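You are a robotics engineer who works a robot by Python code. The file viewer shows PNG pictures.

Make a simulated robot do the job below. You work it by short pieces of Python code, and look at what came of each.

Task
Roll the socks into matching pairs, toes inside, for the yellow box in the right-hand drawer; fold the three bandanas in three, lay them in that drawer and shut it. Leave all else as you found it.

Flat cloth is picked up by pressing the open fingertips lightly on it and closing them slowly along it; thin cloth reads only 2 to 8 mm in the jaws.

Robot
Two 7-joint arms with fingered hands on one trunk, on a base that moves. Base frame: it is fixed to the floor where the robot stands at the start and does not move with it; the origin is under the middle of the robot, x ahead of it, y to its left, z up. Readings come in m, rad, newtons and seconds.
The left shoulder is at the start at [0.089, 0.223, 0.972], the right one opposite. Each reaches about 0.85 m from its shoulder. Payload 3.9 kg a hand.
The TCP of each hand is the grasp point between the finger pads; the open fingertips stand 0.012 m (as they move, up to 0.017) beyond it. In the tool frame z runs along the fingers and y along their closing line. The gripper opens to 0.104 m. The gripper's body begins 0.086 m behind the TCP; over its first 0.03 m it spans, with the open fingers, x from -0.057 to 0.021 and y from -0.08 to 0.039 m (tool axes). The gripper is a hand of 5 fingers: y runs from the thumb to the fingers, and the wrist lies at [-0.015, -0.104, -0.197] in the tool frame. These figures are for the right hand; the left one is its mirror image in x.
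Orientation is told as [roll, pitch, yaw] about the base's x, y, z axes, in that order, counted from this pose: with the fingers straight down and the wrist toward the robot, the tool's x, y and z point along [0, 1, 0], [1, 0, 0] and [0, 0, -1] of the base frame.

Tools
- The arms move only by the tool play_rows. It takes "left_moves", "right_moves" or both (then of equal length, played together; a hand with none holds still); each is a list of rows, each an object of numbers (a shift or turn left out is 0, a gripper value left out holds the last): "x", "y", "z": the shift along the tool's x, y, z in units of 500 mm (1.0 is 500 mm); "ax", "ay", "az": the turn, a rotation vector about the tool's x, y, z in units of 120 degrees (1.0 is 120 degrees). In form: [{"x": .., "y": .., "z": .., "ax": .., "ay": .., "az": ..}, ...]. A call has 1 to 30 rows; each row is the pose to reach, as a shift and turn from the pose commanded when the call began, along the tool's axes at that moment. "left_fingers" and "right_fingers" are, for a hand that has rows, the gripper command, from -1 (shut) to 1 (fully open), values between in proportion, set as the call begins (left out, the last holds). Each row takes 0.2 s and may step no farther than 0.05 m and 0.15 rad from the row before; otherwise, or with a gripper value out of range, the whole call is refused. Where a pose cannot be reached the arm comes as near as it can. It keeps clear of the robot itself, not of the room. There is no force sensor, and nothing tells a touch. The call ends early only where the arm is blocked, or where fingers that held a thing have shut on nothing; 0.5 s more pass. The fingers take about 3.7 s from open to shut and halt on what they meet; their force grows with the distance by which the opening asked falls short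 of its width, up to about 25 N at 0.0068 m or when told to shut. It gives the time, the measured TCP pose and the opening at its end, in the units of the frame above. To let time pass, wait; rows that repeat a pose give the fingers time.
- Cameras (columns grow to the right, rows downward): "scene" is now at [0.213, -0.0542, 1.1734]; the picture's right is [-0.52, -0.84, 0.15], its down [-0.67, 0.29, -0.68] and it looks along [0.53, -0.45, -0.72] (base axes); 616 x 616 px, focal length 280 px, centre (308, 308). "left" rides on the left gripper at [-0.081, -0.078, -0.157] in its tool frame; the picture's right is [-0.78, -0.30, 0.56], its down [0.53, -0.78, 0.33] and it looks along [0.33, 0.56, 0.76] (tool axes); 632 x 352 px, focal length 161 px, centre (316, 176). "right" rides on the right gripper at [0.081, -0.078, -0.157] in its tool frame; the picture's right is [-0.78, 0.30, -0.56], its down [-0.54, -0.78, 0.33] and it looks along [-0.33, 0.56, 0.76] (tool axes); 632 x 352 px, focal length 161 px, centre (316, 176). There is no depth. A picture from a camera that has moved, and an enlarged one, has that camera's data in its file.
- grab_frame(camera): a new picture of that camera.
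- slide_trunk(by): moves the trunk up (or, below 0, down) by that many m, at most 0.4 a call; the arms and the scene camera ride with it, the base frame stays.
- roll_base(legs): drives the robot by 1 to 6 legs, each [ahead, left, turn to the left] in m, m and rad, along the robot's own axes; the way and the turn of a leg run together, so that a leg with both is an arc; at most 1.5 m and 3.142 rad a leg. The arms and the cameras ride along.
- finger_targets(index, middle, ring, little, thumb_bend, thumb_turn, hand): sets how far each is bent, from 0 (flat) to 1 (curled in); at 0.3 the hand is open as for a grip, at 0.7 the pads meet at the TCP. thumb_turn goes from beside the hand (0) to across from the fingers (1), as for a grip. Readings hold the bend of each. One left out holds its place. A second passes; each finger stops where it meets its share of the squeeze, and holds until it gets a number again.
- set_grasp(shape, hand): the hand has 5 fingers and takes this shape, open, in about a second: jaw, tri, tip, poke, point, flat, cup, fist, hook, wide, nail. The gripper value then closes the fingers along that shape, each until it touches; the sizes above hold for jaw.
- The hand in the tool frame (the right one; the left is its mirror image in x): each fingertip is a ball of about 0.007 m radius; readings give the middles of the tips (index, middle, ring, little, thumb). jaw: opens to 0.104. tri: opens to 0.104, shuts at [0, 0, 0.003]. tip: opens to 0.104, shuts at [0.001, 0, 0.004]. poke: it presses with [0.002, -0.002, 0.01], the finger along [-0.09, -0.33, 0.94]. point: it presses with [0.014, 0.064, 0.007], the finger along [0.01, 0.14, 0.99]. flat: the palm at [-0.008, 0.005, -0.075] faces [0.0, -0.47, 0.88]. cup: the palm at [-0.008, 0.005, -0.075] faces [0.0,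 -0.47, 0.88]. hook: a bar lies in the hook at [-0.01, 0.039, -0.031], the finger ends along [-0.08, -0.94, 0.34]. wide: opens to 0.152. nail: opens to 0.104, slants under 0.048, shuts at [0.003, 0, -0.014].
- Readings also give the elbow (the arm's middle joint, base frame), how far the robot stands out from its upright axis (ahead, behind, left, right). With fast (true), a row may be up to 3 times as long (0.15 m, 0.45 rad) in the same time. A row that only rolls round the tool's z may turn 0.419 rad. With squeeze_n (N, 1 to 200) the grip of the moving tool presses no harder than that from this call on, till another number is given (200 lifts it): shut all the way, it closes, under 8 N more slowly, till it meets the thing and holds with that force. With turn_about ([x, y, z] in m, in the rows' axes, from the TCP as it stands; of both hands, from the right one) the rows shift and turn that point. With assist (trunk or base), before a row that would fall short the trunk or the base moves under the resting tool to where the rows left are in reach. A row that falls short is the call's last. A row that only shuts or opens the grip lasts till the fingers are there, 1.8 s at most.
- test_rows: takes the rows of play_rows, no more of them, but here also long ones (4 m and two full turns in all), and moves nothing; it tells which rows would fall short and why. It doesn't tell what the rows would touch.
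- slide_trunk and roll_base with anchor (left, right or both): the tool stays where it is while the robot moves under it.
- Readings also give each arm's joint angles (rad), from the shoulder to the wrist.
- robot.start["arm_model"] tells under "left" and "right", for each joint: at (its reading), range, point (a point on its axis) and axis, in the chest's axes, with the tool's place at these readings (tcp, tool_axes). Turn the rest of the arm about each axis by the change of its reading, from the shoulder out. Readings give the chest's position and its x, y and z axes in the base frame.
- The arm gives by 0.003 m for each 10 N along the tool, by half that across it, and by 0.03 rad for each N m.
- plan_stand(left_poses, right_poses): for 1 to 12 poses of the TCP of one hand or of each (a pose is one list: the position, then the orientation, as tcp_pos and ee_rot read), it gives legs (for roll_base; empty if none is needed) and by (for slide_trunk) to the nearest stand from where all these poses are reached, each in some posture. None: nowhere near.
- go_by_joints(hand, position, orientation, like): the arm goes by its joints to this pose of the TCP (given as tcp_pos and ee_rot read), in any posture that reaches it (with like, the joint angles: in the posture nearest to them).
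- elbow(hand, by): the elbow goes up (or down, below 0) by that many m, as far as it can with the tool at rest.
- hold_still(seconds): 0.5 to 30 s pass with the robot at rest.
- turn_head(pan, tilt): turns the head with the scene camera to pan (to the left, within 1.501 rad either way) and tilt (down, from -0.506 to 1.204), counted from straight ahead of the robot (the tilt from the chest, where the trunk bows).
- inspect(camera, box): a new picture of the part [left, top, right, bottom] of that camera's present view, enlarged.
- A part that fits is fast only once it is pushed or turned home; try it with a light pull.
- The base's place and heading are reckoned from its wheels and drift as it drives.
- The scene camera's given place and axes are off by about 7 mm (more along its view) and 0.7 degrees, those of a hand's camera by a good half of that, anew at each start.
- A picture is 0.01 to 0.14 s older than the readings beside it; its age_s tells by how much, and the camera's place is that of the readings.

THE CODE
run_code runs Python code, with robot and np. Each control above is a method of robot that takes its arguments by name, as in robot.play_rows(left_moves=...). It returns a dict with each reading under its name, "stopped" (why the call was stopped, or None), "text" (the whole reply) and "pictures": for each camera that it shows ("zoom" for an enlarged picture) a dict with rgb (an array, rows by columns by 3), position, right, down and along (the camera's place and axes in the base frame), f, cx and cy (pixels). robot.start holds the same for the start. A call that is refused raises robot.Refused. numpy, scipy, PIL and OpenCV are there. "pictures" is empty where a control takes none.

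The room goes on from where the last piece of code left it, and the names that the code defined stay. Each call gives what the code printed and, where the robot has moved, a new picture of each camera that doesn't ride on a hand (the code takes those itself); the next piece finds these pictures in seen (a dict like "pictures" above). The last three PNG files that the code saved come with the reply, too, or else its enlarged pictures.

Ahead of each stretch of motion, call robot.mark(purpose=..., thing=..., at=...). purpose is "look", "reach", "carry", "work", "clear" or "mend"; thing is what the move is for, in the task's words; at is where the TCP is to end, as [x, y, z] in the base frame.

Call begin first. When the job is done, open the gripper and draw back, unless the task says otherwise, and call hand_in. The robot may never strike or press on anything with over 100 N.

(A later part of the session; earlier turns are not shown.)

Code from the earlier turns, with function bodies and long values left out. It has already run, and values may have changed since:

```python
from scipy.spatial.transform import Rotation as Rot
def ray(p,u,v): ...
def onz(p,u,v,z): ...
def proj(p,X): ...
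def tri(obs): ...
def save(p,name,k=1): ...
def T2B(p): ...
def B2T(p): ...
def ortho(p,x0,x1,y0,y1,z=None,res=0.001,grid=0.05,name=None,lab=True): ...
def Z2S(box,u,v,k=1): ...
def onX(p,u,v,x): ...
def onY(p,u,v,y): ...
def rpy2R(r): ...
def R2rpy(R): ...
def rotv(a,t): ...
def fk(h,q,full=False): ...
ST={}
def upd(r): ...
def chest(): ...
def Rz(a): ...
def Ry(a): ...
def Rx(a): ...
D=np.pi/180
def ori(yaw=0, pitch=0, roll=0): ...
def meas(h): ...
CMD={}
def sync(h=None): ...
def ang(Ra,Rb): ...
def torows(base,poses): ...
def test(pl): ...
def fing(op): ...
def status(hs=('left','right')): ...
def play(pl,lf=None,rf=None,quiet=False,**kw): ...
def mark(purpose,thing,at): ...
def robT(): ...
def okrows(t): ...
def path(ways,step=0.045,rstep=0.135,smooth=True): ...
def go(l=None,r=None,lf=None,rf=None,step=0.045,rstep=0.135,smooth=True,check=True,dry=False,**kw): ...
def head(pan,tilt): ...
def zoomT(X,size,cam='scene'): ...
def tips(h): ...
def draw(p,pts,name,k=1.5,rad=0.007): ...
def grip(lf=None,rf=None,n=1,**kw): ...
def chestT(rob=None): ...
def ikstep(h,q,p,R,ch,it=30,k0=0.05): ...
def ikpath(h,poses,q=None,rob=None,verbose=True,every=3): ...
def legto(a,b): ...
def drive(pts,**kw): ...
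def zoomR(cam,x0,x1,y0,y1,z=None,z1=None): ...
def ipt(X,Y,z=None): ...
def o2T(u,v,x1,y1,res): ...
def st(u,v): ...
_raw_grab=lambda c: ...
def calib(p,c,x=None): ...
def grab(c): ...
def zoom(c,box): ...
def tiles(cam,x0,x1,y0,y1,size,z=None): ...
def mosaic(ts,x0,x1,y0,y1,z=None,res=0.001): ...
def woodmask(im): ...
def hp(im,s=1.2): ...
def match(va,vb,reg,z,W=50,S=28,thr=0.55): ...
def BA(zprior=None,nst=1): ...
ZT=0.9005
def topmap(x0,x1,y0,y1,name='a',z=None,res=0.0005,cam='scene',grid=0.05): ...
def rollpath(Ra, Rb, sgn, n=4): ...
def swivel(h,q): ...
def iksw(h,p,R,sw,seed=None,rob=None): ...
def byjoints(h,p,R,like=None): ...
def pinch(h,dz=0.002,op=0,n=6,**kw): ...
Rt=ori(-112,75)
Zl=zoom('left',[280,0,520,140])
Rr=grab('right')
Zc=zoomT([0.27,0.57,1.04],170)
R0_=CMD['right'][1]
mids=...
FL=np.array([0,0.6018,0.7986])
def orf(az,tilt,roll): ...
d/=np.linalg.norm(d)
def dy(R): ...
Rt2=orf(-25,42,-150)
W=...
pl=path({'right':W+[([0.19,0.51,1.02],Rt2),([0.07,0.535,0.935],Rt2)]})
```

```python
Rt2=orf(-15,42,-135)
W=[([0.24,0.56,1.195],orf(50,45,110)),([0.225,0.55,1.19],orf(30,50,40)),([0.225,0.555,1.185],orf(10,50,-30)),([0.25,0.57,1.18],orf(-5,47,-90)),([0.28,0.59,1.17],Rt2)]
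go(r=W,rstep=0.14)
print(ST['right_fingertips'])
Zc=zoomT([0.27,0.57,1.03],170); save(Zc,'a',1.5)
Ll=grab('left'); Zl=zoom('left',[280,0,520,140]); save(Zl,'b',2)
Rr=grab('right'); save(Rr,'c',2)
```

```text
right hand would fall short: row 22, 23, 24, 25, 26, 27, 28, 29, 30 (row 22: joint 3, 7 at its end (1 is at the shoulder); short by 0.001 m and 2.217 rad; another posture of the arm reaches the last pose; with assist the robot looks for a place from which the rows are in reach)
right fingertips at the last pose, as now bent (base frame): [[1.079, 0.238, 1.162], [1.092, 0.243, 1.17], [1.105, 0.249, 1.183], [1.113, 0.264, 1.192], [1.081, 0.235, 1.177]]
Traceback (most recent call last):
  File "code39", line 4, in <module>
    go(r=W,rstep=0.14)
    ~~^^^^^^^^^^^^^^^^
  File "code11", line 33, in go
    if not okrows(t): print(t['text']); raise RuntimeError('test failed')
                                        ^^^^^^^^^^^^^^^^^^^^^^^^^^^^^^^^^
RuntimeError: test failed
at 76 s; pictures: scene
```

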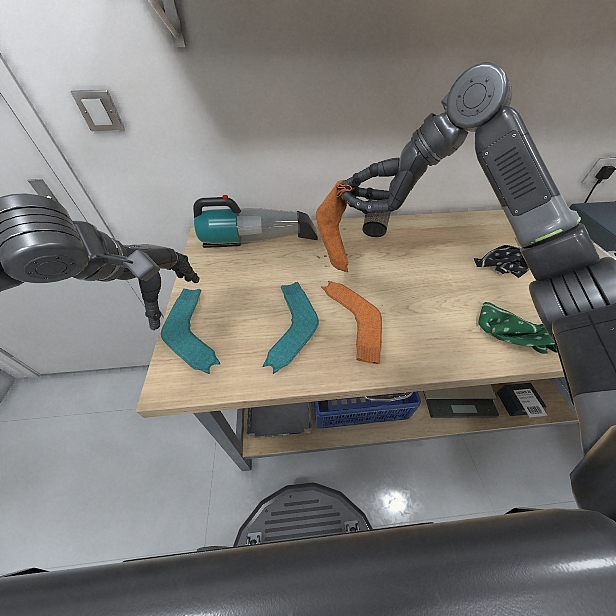

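```python
def torows(base,poses):
    p0,R0_=base; rows=[]; prev=np.zeros(3)
    for p,R in poses:
        d_=R0_.T@(np.array(p)-p0)/0.5; w=Rot.from_matrix(R0_.T@R).as_rotvec(); n_=np.linalg.norm(w)
        if n_>1e-6:
            w2=w*(n_-2*np.pi)/n_
            if np.linalg.norm(w2-prev)<np.linalg.norm(w-prev): w=w2
        prev=w
        rows.append(dict(zip(['x','y','z','ax','ay','az'],[float(v) for v in np.r_[d_,w/(120*D)]])))
    return rows
def play(pl,lf=None,rf=None,quiet=False,**kw):
    n=len(next(iter(pl.values()))); 
    tot=max(sum(ang(a[1],b[1]) for a,b in zip([CMD[h]]+pl[h][:-1],pl[h])) for h in pl)
    nch=max(int(np.ceil(n/30)),int(np.ceil(tot/3.3))); cuts=np.linspace(0,n,nch+1).round().astype(int)
    for c in range(nch):
        a=dict(kw)
        for h in pl: a[h+'_moves']=torows(CMD[h],pl[h][cuts[c]:cuts[c+1]])
        if c==0:
            if lf is not None: a['left_fingers']=fing(lf)
            if rf is not None: a['right_fingers']=fing(rf)
        r=upd(robot.play_rows(**a))
        for h in pl: CMD[h]=(np.array(pl[h][cuts[c+1]-1][0]),pl[h][cuts[c+1]-1][1])
        if r['stopped']:
            print('STOPPED',r['text'][:600]); status(list(pl)); sync(); raise RuntimeError('stopped: '+str(r['stopped']))
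    if not quiet: status(list(pl))
    return r
go(r=W,rstep=0.14)
print(ST['right_fingertips'])
Zc=zoomT([0.27,0.57,1.03],170); save(Zc,'a',1.5)
Ll=grab('left'); Zl=zoom('left',[280,0,520,140]); save(Zl,'b',2)
Rr=grab('right'); save(Rr,'c',2)
```

```text
right T [0.2798 0.5904 1.17  ] err [-0.2  0.4  0. ] ang 0.003 open 0.0 q [1.721, 0.363, -1.517, 1.534, 0.976, -1.564, -0.956]
t 84.2 stopped None
[[0.0075, 0.0045, 0.0055], [-0.0099, 0.0038, 0.0041], [-0.0278, 0.001, 0.0003], [-0.0426, 0.0017, -0.0121], [-0.0007, -0.0082, 0.004]]
at 86 s; pictures: scene, a.png, b.png, c.png
```

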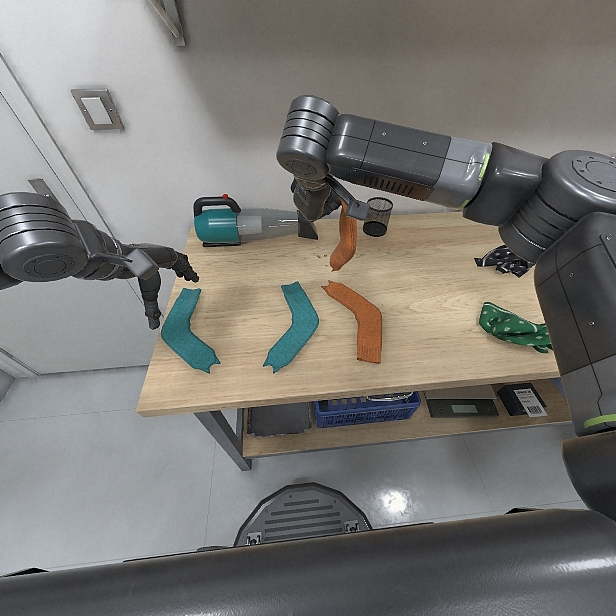

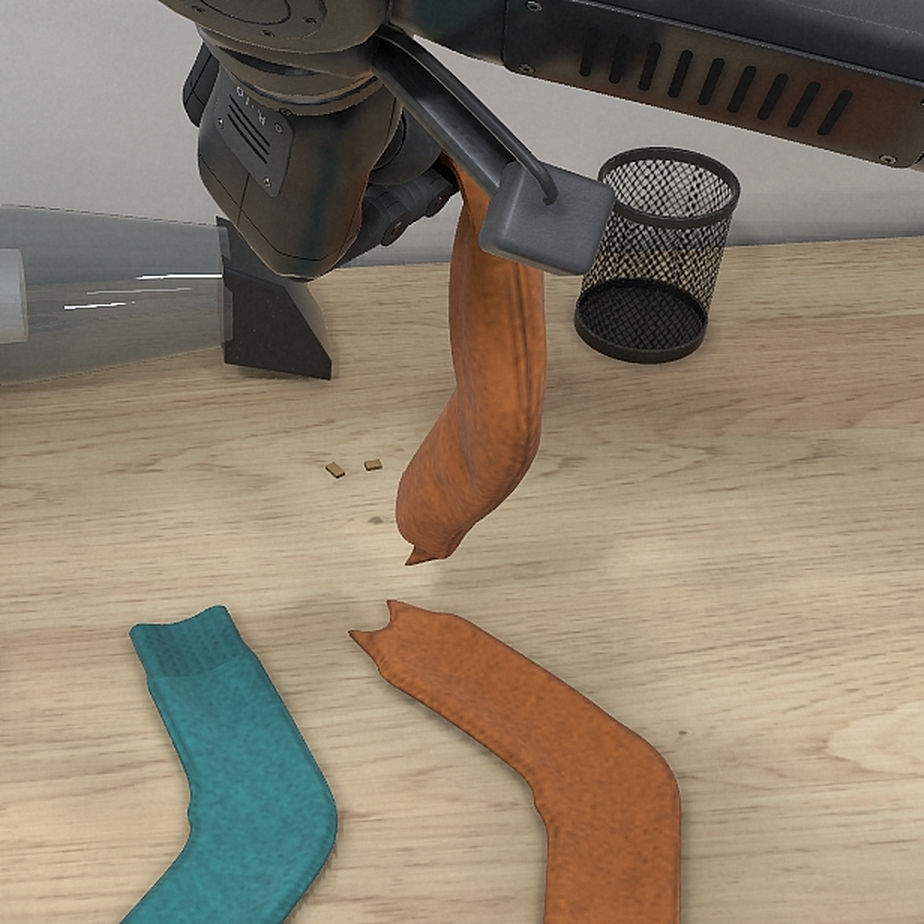

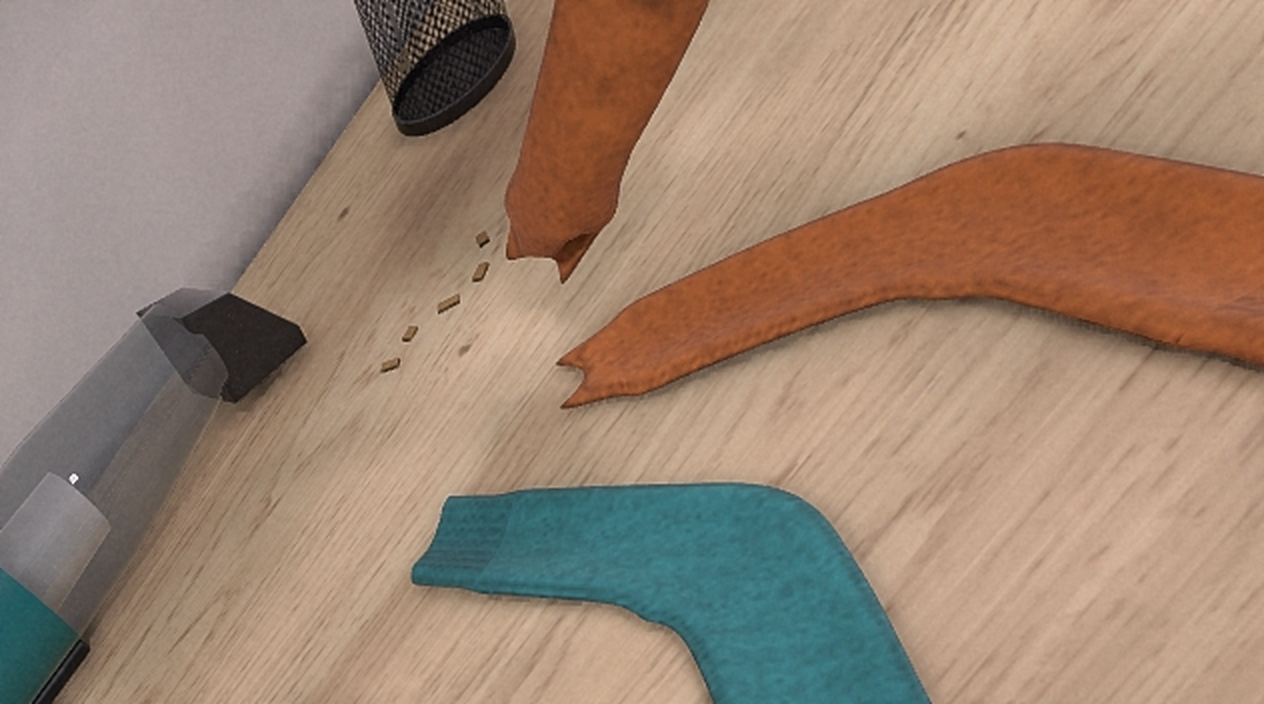

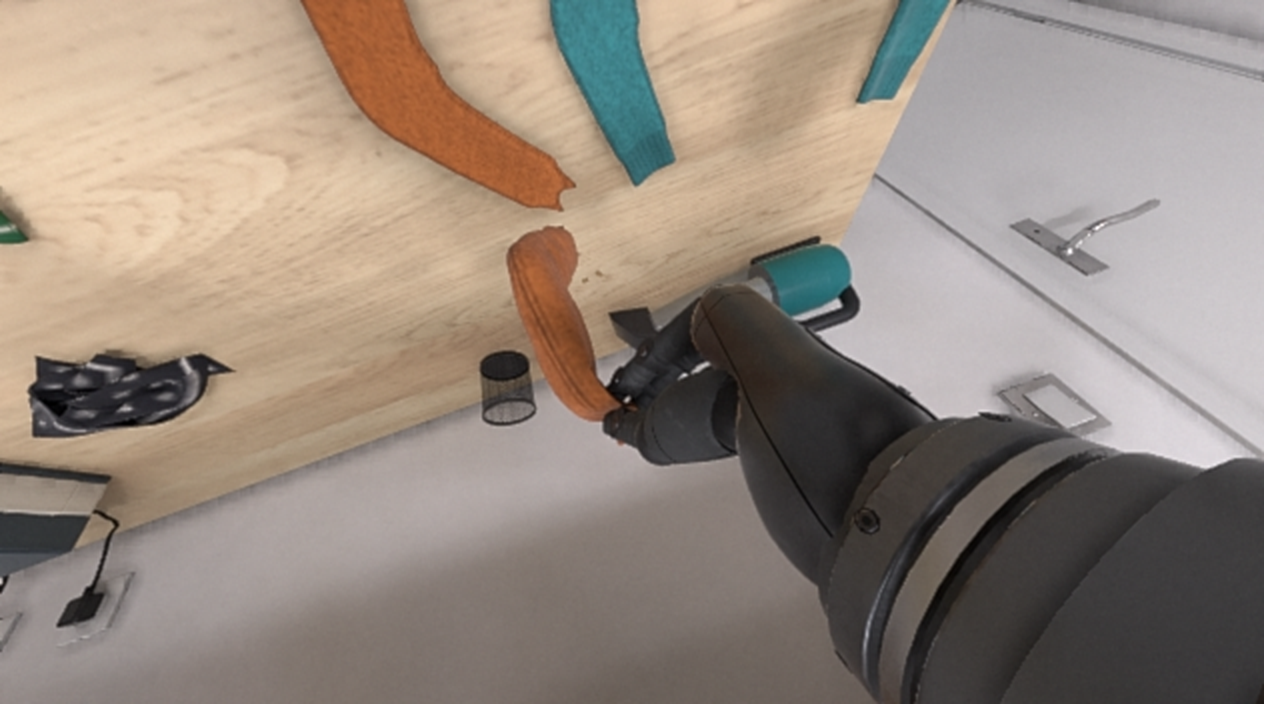

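```python
print('heel',tri([(Zc,528/1.5,450/1.5),(Rr,511/2,254/2)]),B2T(tri([(Zc,528/1.5,450/1.5),(Rr,511/2,254/2)])[0]))
for uv in [(563,283),(508,258)]:
    X,e=tri([(Zc,406/1.5,564/1.5),(Zl,uv[0]/2,uv[1]/2)]); print('toe',B2T(X),e,proj(Rr,X)*2)
```

```text
heel (array([1.0226, 0.2289, 1.067 ]), [0.0014989760059088897, 0.0014989760059091132]) [0.2311 0.5553 1.067 ]
toe [0.3064 0.5836 0.9438] [0.0030474742143808235, 0.003047474214380751] [560.0415 224.8598]
toe [0.3233 0.5834 0.9471] [0.0169835733289932, 0.016983573328992734] [566.1742 239.8918]
at 86 s; pictures: none, as the robot has not moved
```

```python
def handpts(h,op=0.0):
    o=op/2
    P=[[0.006,0.007+o,0.005,0.008],[-0.011,0.007+o,0.005,0.008],[-0.028,0.008+o,0.001,0.008],[-0.042,0.01+o,-0.012,0.008],[0,-0.008-o,0.004,0.009],
       [0.008,0.024+o*0.7,-0.028,0.01],[-0.028,0.024+o*0.7,-0.03,0.01],[-0.045,0.022+o*0.7,-0.04,0.009],[0.01,0.027,-0.07,0.014],[-0.045,0.027,-0.075,0.014],
       [0.0,-0.022-o*0.7,-0.025,0.011],[0.002,-0.038-o*0.3,-0.065,0.018],[-0.015,-0.045,-0.12,0.04],[-0.015,-0.104,-0.197,0.05],[0.081,-0.078,-0.157,0.028]]
    P=np.array(P)
    if h=='left': P[:,0]*=-1
    return P
def clear(h,p,R,op=0.0):
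    P=handpts(h,op); z=np.array(p)[2]+P[:,:3]@R[2]-P[:,3]-ZT; return round(float(z.min()),4),int(z.argmin())
Ra=orf(42,42,-135); Rb=orf(60,42,-150)
print(Ra,Rb,clear('right',[0.075,0.533,0.935],Rb),clear('right',[0.075,0.533,0.935],Rb,0.03))
go(r=[([0.291,0.584,1.155],Ra)],rstep=0.1)
Zc=zoomT([0.27,0.57,1.0],150); save(Zc,'a',1.5)
Zl=zoom('left',[280,0,520,140]); save(Zl,'b',2)
Rr=grab('right'); save(Rr,'c',2)
```

```text
[[ 0.0826 -0.3905  0.9169]
 [-0.8771  0.4083  0.2529]
 [-0.4732 -0.8251 -0.3087]] [[ 0.5642 -0.4015  0.7215]
 [-0.7548  0.1033  0.6478]
 [-0.3346 -0.91   -0.2447]] (0.0068, 5) (-0.0027, 5)
right T [0.291  0.5839 1.155 ] err [ 0.  -0.1  0. ] ang 0.004 open 0.0 q [1.593, 0.738, -1.388, 1.627, 1.477, -1.042, -2.178]
t 88.8 stopped None
at 89 s; pictures: scene, a.png, b.png, c.png
```

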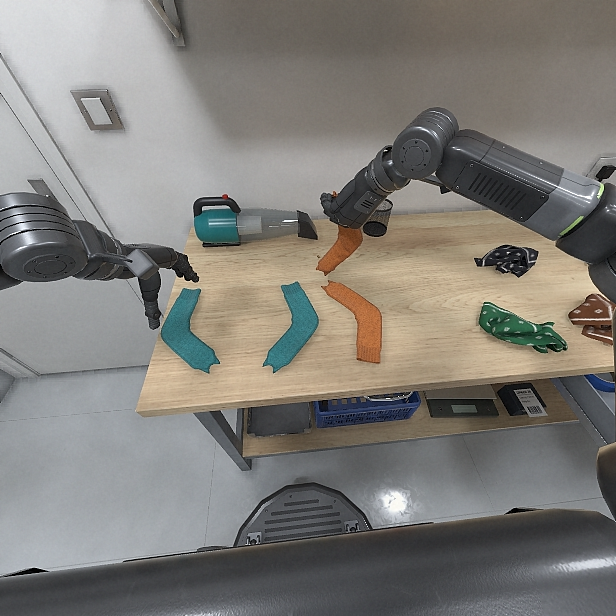

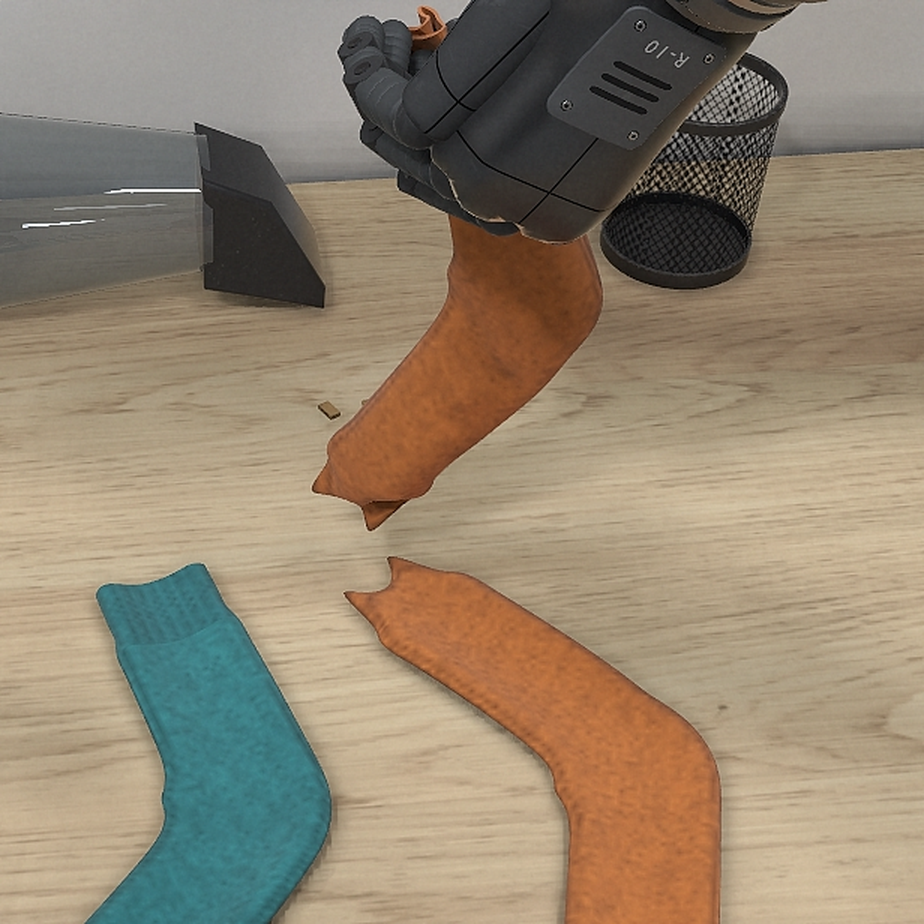

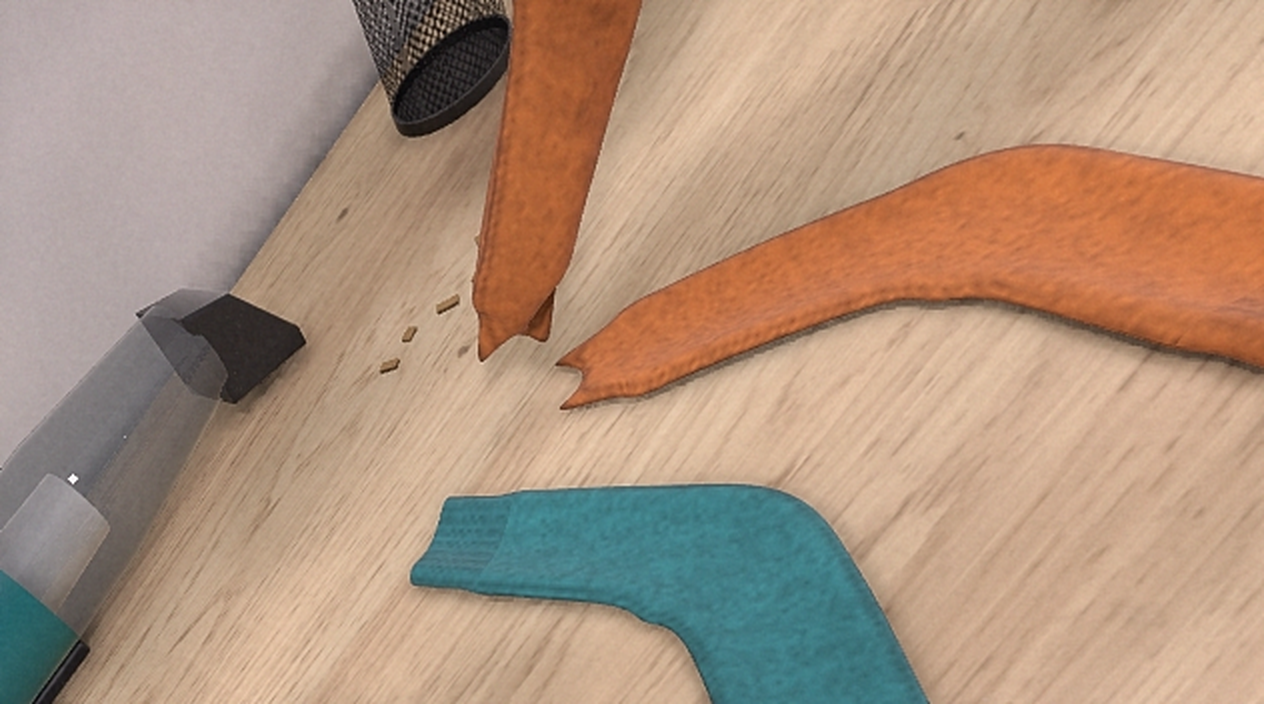

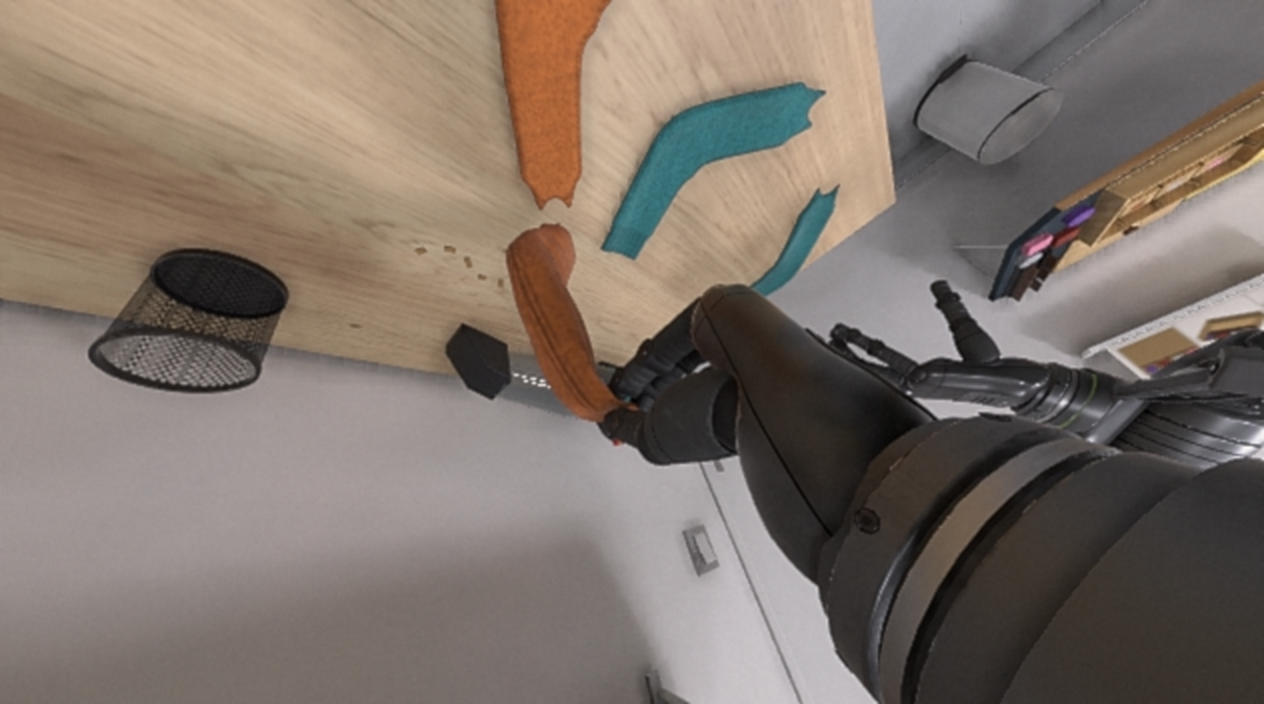

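```python
W=[([0.289,0.582,1.128],Ra,0.015),([0.245,0.570,1.098],Ra,0.02),([0.195,0.557,1.055],Ra,0.02),([0.14,0.545,1.0],orf(48,42,-140),0.02)]
go(r=W)
Zc=zoomT([0.2,0.55,0.93],150); save(Zc,'a',1.5)
Zl=zoomR('left',0.03,0.34,0.45,0.64,z1=0.98); save(Zl,'b',2)
```

```text
right T [0.1405 0.5453 1.0004] err [0.5 0.3 0.4] ang 0.004 open 0.0 q [1.257, 1.143, -1.534, 2.164, 1.115, -0.721, -2.143]
t 92.9 stopped None
at 93 s; pictures: scene, a.png, b.png
```

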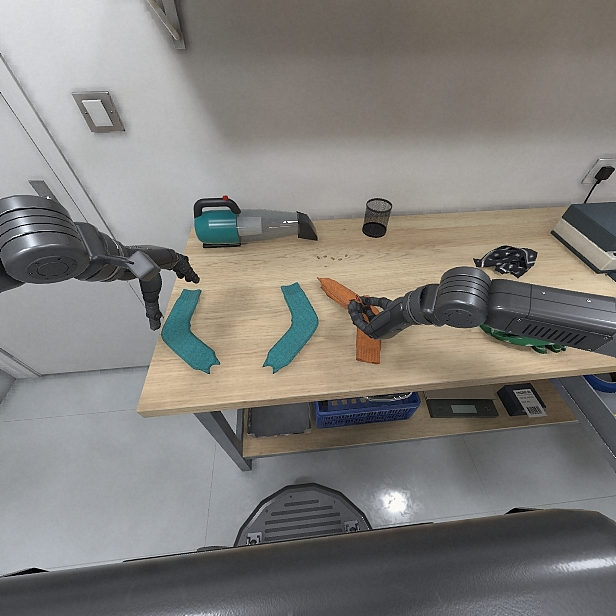

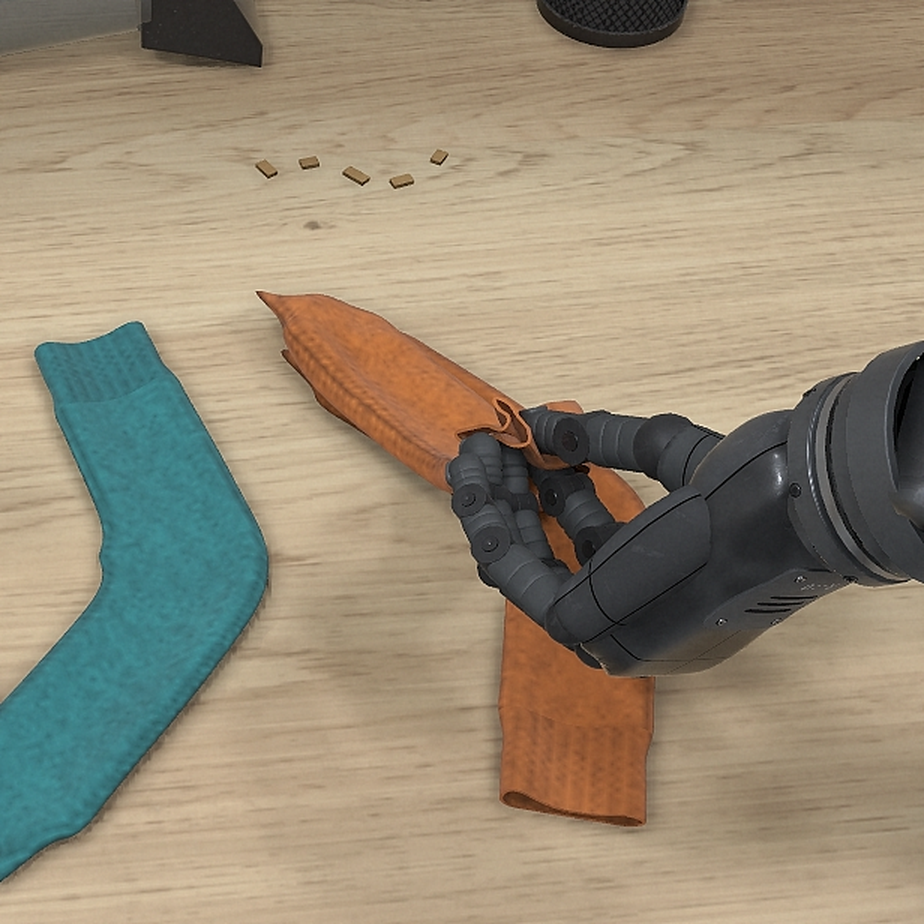

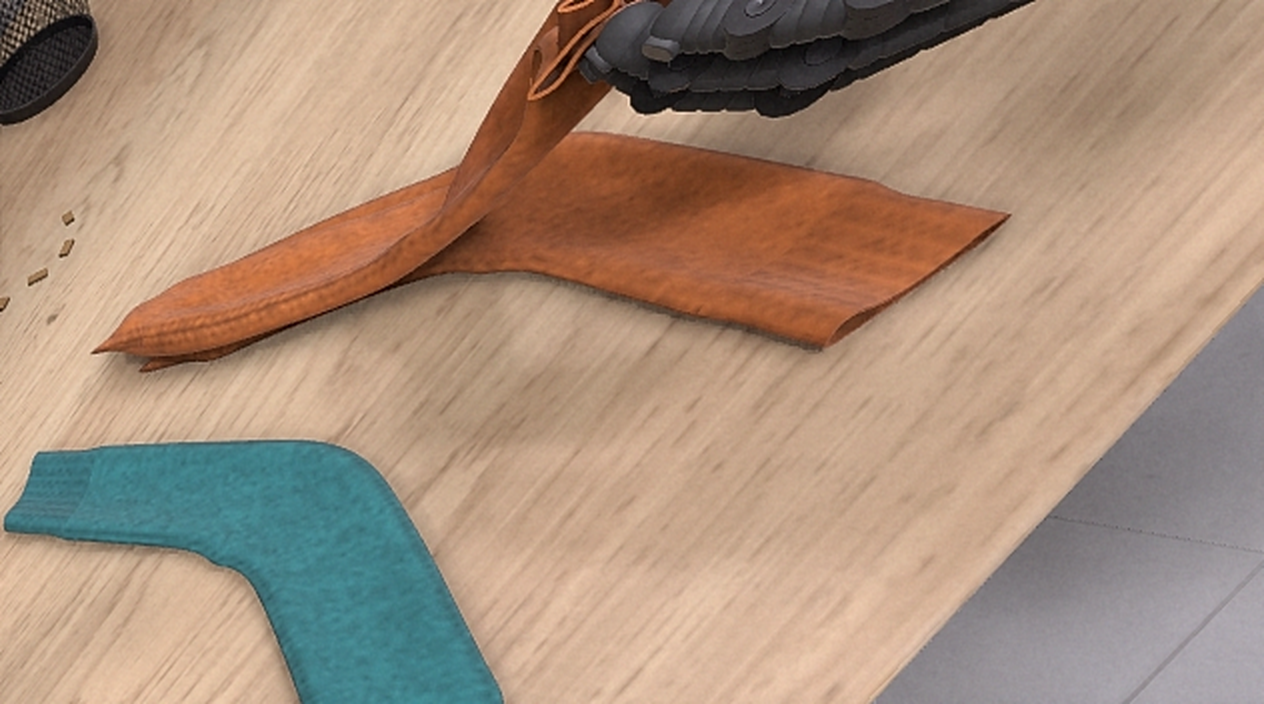

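```python
Rb=orf(65,40,-160)
print(Rb,clear('right',[0.075,0.545,0.942],Rb,0.02))
go(r=[([0.1,0.545,0.965],orf(56,41,-150),0.02),([0.072,0.545,0.942],Rb,0.015)])
Zc=zoomT([0.17,0.55,0.93],150); save(Zc,'a',1.5)
Zl=zoomR('left',0.03,0.34,0.45,0.64,z1=0.98); save(Zl,'b',2)
```

```text
[[ 0.7409 -0.327   0.5866]
 [-0.6346 -0.055   0.7709]
 [-0.2198 -0.9434 -0.2483]] (0.0074, 5)
right T [0.0728 0.5456 0.9423] err [0.8 0.6 0.3] ang 0.006 open 0.0 q [1.834, 1.117, -2.461, 2.147, 1.454, -0.272, -3.007]
t 95.4 stopped None
at 95 s; pictures: scene, a.png, b.png
```

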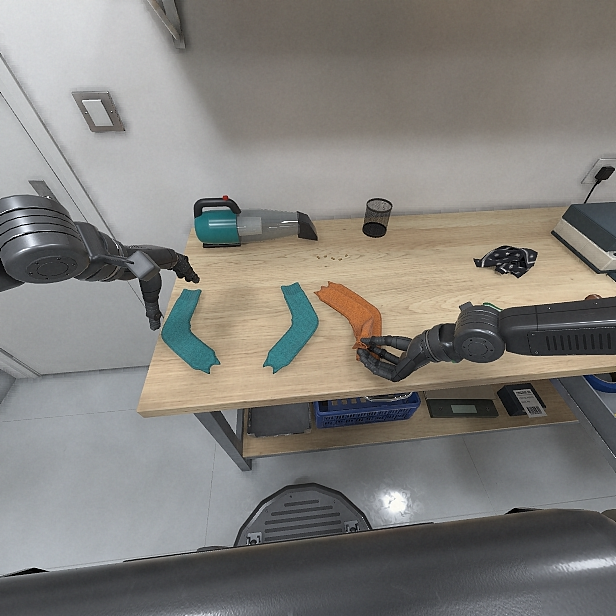

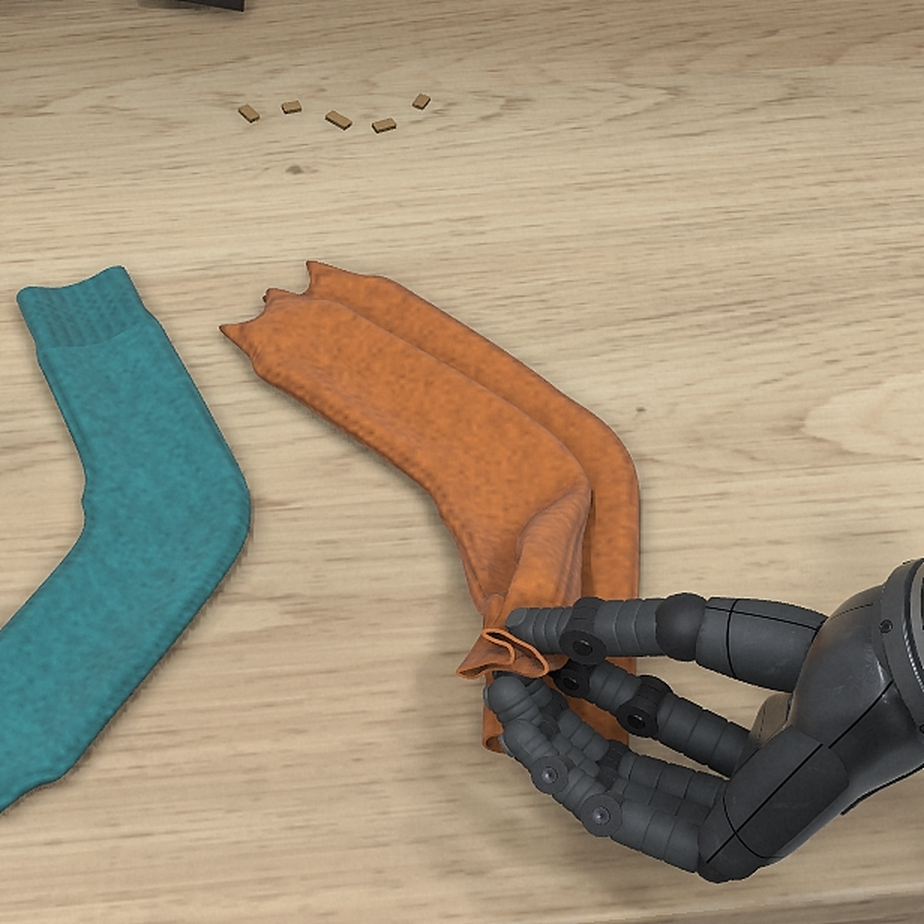

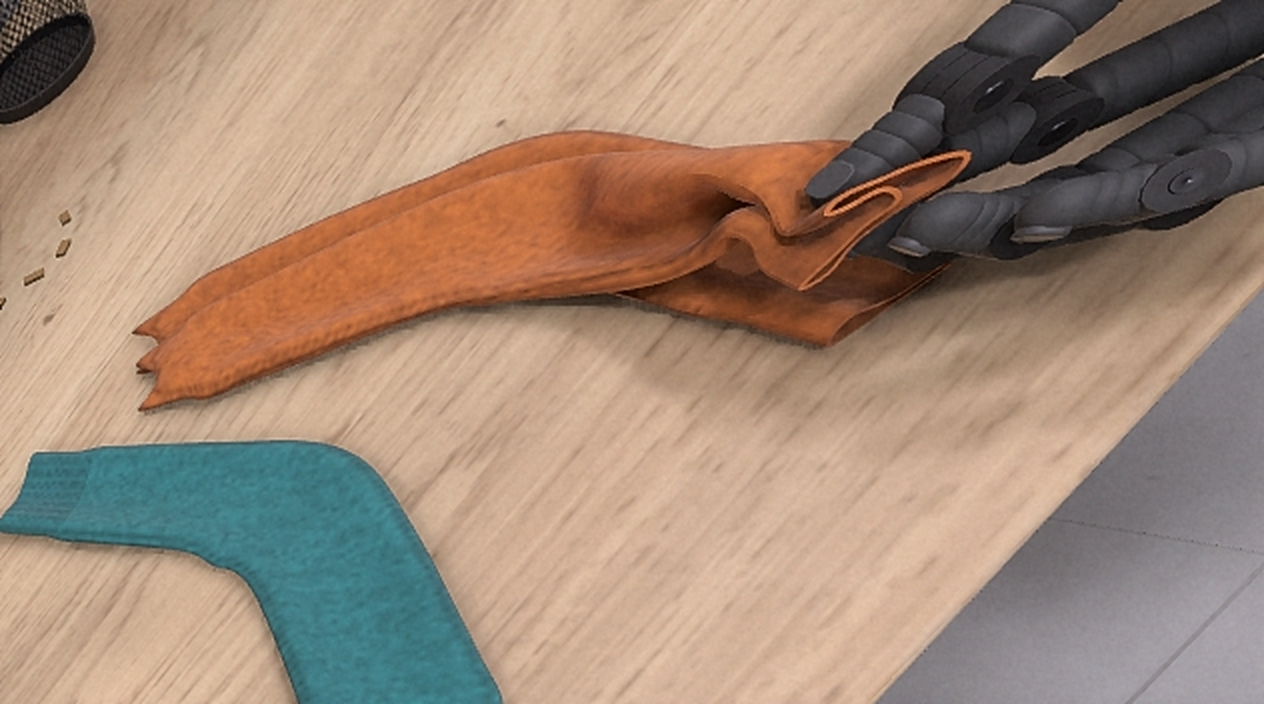

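```python
Rb2=orf(52,40,-160)
go(r=[([0.082,0.526,0.941],Rb2,0.008)],rstep=0.08)
mark('clear','orange sock',[0.02,0.43,1.0])
grip(rf=0.028)
Zl=zoomR('left',0.03,0.34,0.45,0.64,z1=0.98); save(Zl,'c',2)
go(r=[([0.05,0.505,0.944],Rb2,0.015),([0.02,0.47,0.96],orf(45,40,-150),0.025)])
Zs=topmap(0.0,0.36,0.4,0.7,z=ZT+0.01,res=0.0004)
Zl=zoomR('left',0.03,0.34,0.45,0.64,z1=0.98); save(Zl,'b',2)
```

```text
right T [0.0823 0.5254 0.9418] err [ 0.3 -0.6  0.8] ang 0.004 open 0.0 q [1.637, 1.22, -2.229, 2.208, 0.949, -0.407, -2.436]
t 96.3 stopped None
right T [0.0824 0.526  0.9422] err [ 0.4 -0.   1.2] ang 0.006 open 0.0268 q [1.642, 1.218, -2.231, 2.208, 0.958, -0.407, -2.443]
t 97.6 stopped None
right T [0.0199 0.4699 0.9601] err [-0.1 -0.1  0.1] ang 0.006 open 0.0276 q [1.588, 1.571, -2.171, 2.421, 0.916, -0.515, -2.335]
t 99.5 stopped None
at 100 s; pictures: scene, c.png, a.png, b.png
```

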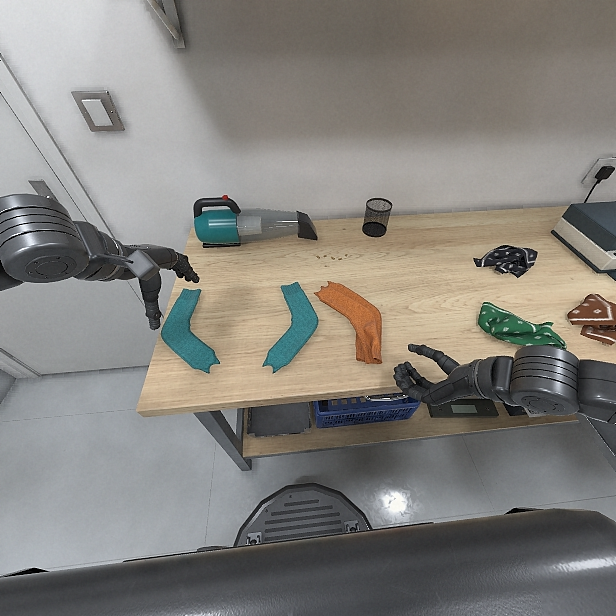

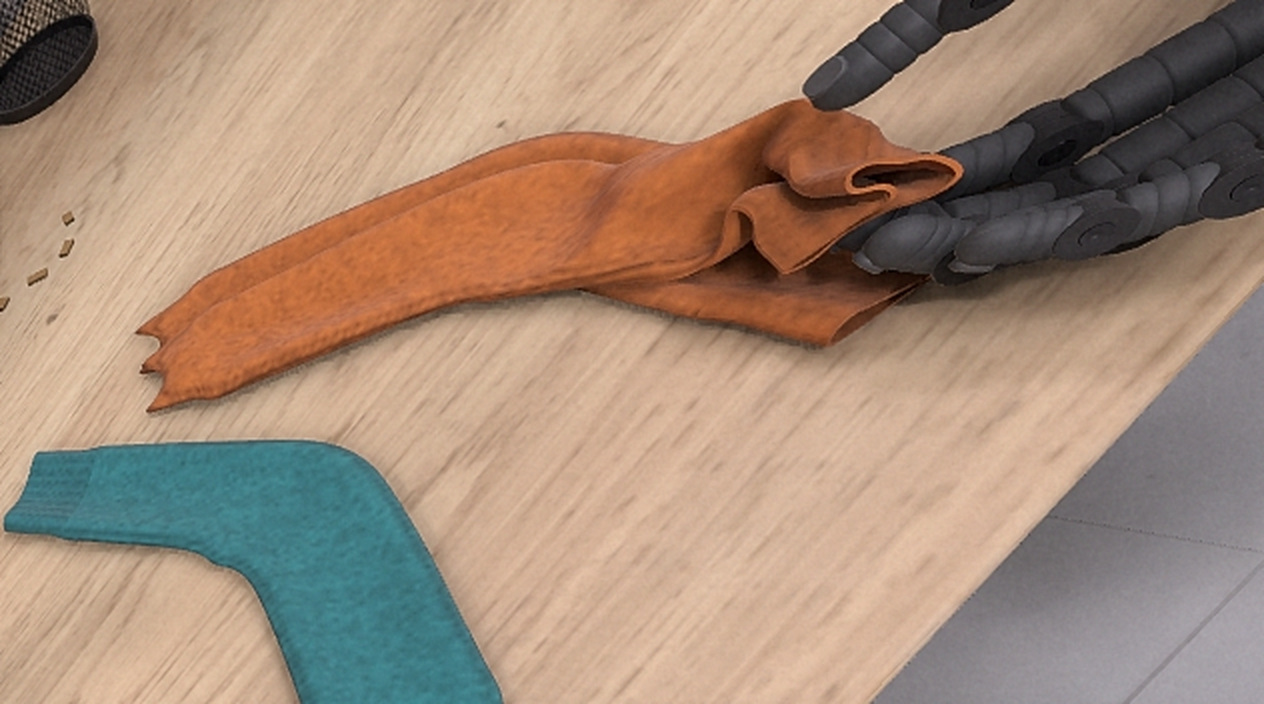

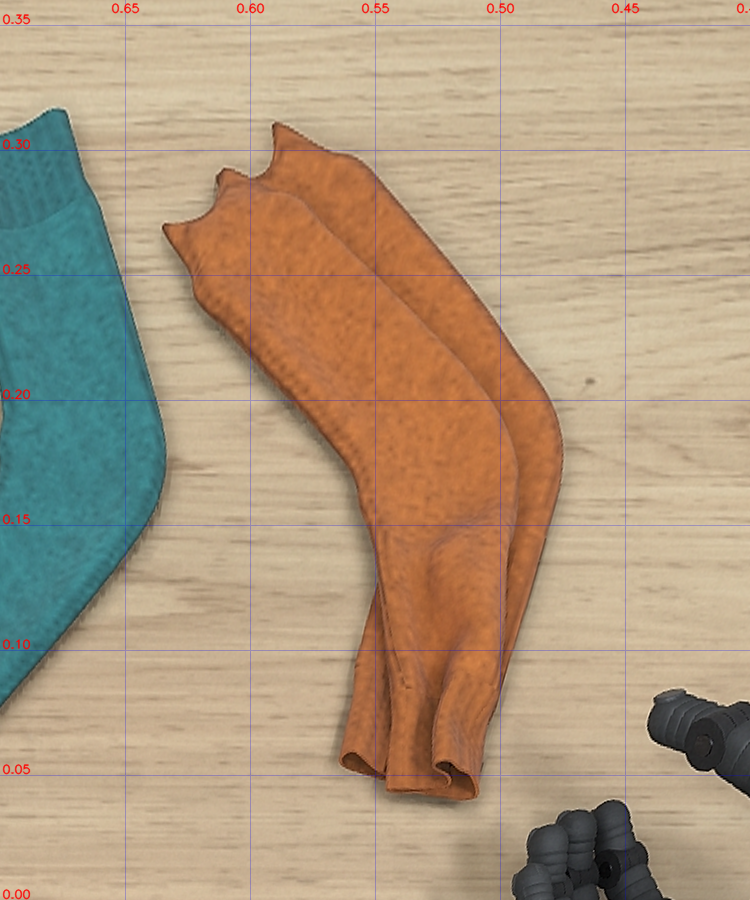

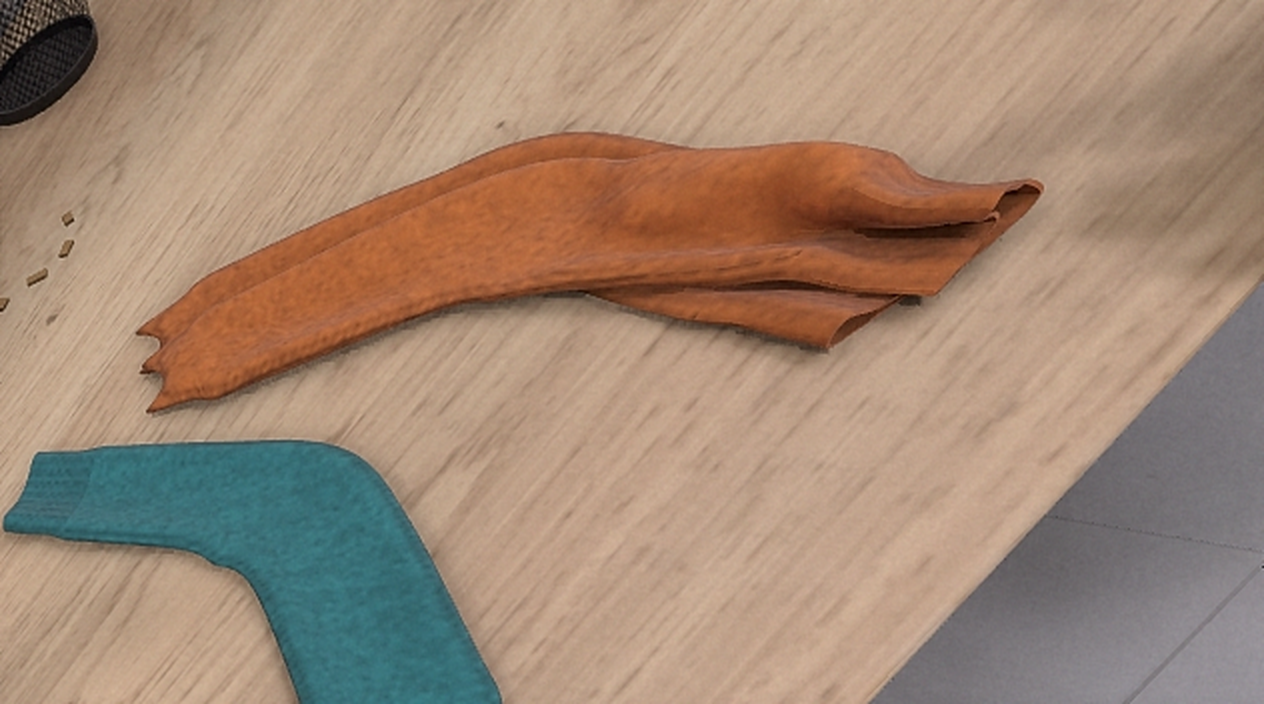

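```python
def tipT(h,which,op):
    y=op/2+0.0077
    v={'t':np.array([0,-y,0.003]),'f':np.array([-0.002,y,0.0042])}[which]
    if h=='left': v=v*np.array([-1,1,1])
    return v
def tcp_for(h,which,op,R,xy,zbot):
    """TCP so that the thumb ('t') or finger ('f') tip is over xy with its underside at ZT+zbot"""
    return np.array([xy[0],xy[1],ZT+zbot+0.0085])-R@tipT(h,which,op)
Rd=ori(42,-14)
a=tcp_for('right','t',0.04,Rd,(0.222,0.590),0.001); b=tcp_for('right','t',0.04,Rd,(0.237,0.573),0.001)
W=[([0.07,0.46,1.0],orf(35,42,-100)),([0.16,0.52,1.0],orf(35,46,-45)),(a+[0,0,0.04],Rd),(a+[0,0,0.012],Rd,0.02),(a,Rd,0.007),(b,Rd,0.006),(b+[0.003,0,0.03],Rd,0.015)]
pl=path({'right':W}); print(ikpath('right',pl['right'],every=6)[1])
mark('work','orange socks, squaring the top one',b)
go(r=W,rf=0.04,rstep=0.14)
Zs=topmap(0.0,0.36,0.4,0.7,z=ZT+0.01,res=0.0004)
Zl=zoomR('left',0.03,0.34,0.45,0.64,z1=0.98); save(Zl,'b',2)
Rr=grab('right'); save(Rr,'c',2)
```

```text
0 [0.024 0.467 0.968] [ 1.52  1.57 -2.08  2.43  0.92 -0.53 -2.19] err 0.000 0.000 elbow [-0.3   0.17  1.24] d 0.26
6 [0.065 0.46  1.   ] [ 1.44  1.44 -1.77  2.41  0.94 -0.7  -1.24] err 0.000 0.000 elbow [-0.25  0.17  1.23] d 0.26
12 [0.136 0.5   1.   ] [ 1.38  1.17 -1.58  2.15  1.01 -0.74 -0.44] err 0.000 0.000 elbow [-0.17  0.2   1.22] d 0.34
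18 [0.236 0.601 0.974] [ 1.24  0.77 -1.42  1.66  1.13 -0.66  0.12] err 0.000 0.000 elbow [-0.07  0.28  1.17] d 0.45
24 [0.248 0.599 0.92 ] [ 1.13  0.73 -1.41  1.52  1.17 -0.53  0.1 ] err 0.000 0.000 elbow [-0.08  0.29  1.14] d 0.48
28 [0.259 0.59  0.95 ] [ 1.18  0.74 -1.38  1.51  1.26 -0.58  0.04] err 0.000 0.000 elbow [-0.07  0.29  1.15] d 0.49
8.115791268453174e-06
right T [0.2599 0.5905 0.9497] err [0.5 0.  0.1] ang 0.006 open 0.0386 q [1.368, 0.747, -1.658, 1.522, 1.319, -0.452, 0.129]
t 105.8 stopped None
at 106 s; pictures: scene, a.png, b.png, c.png
```

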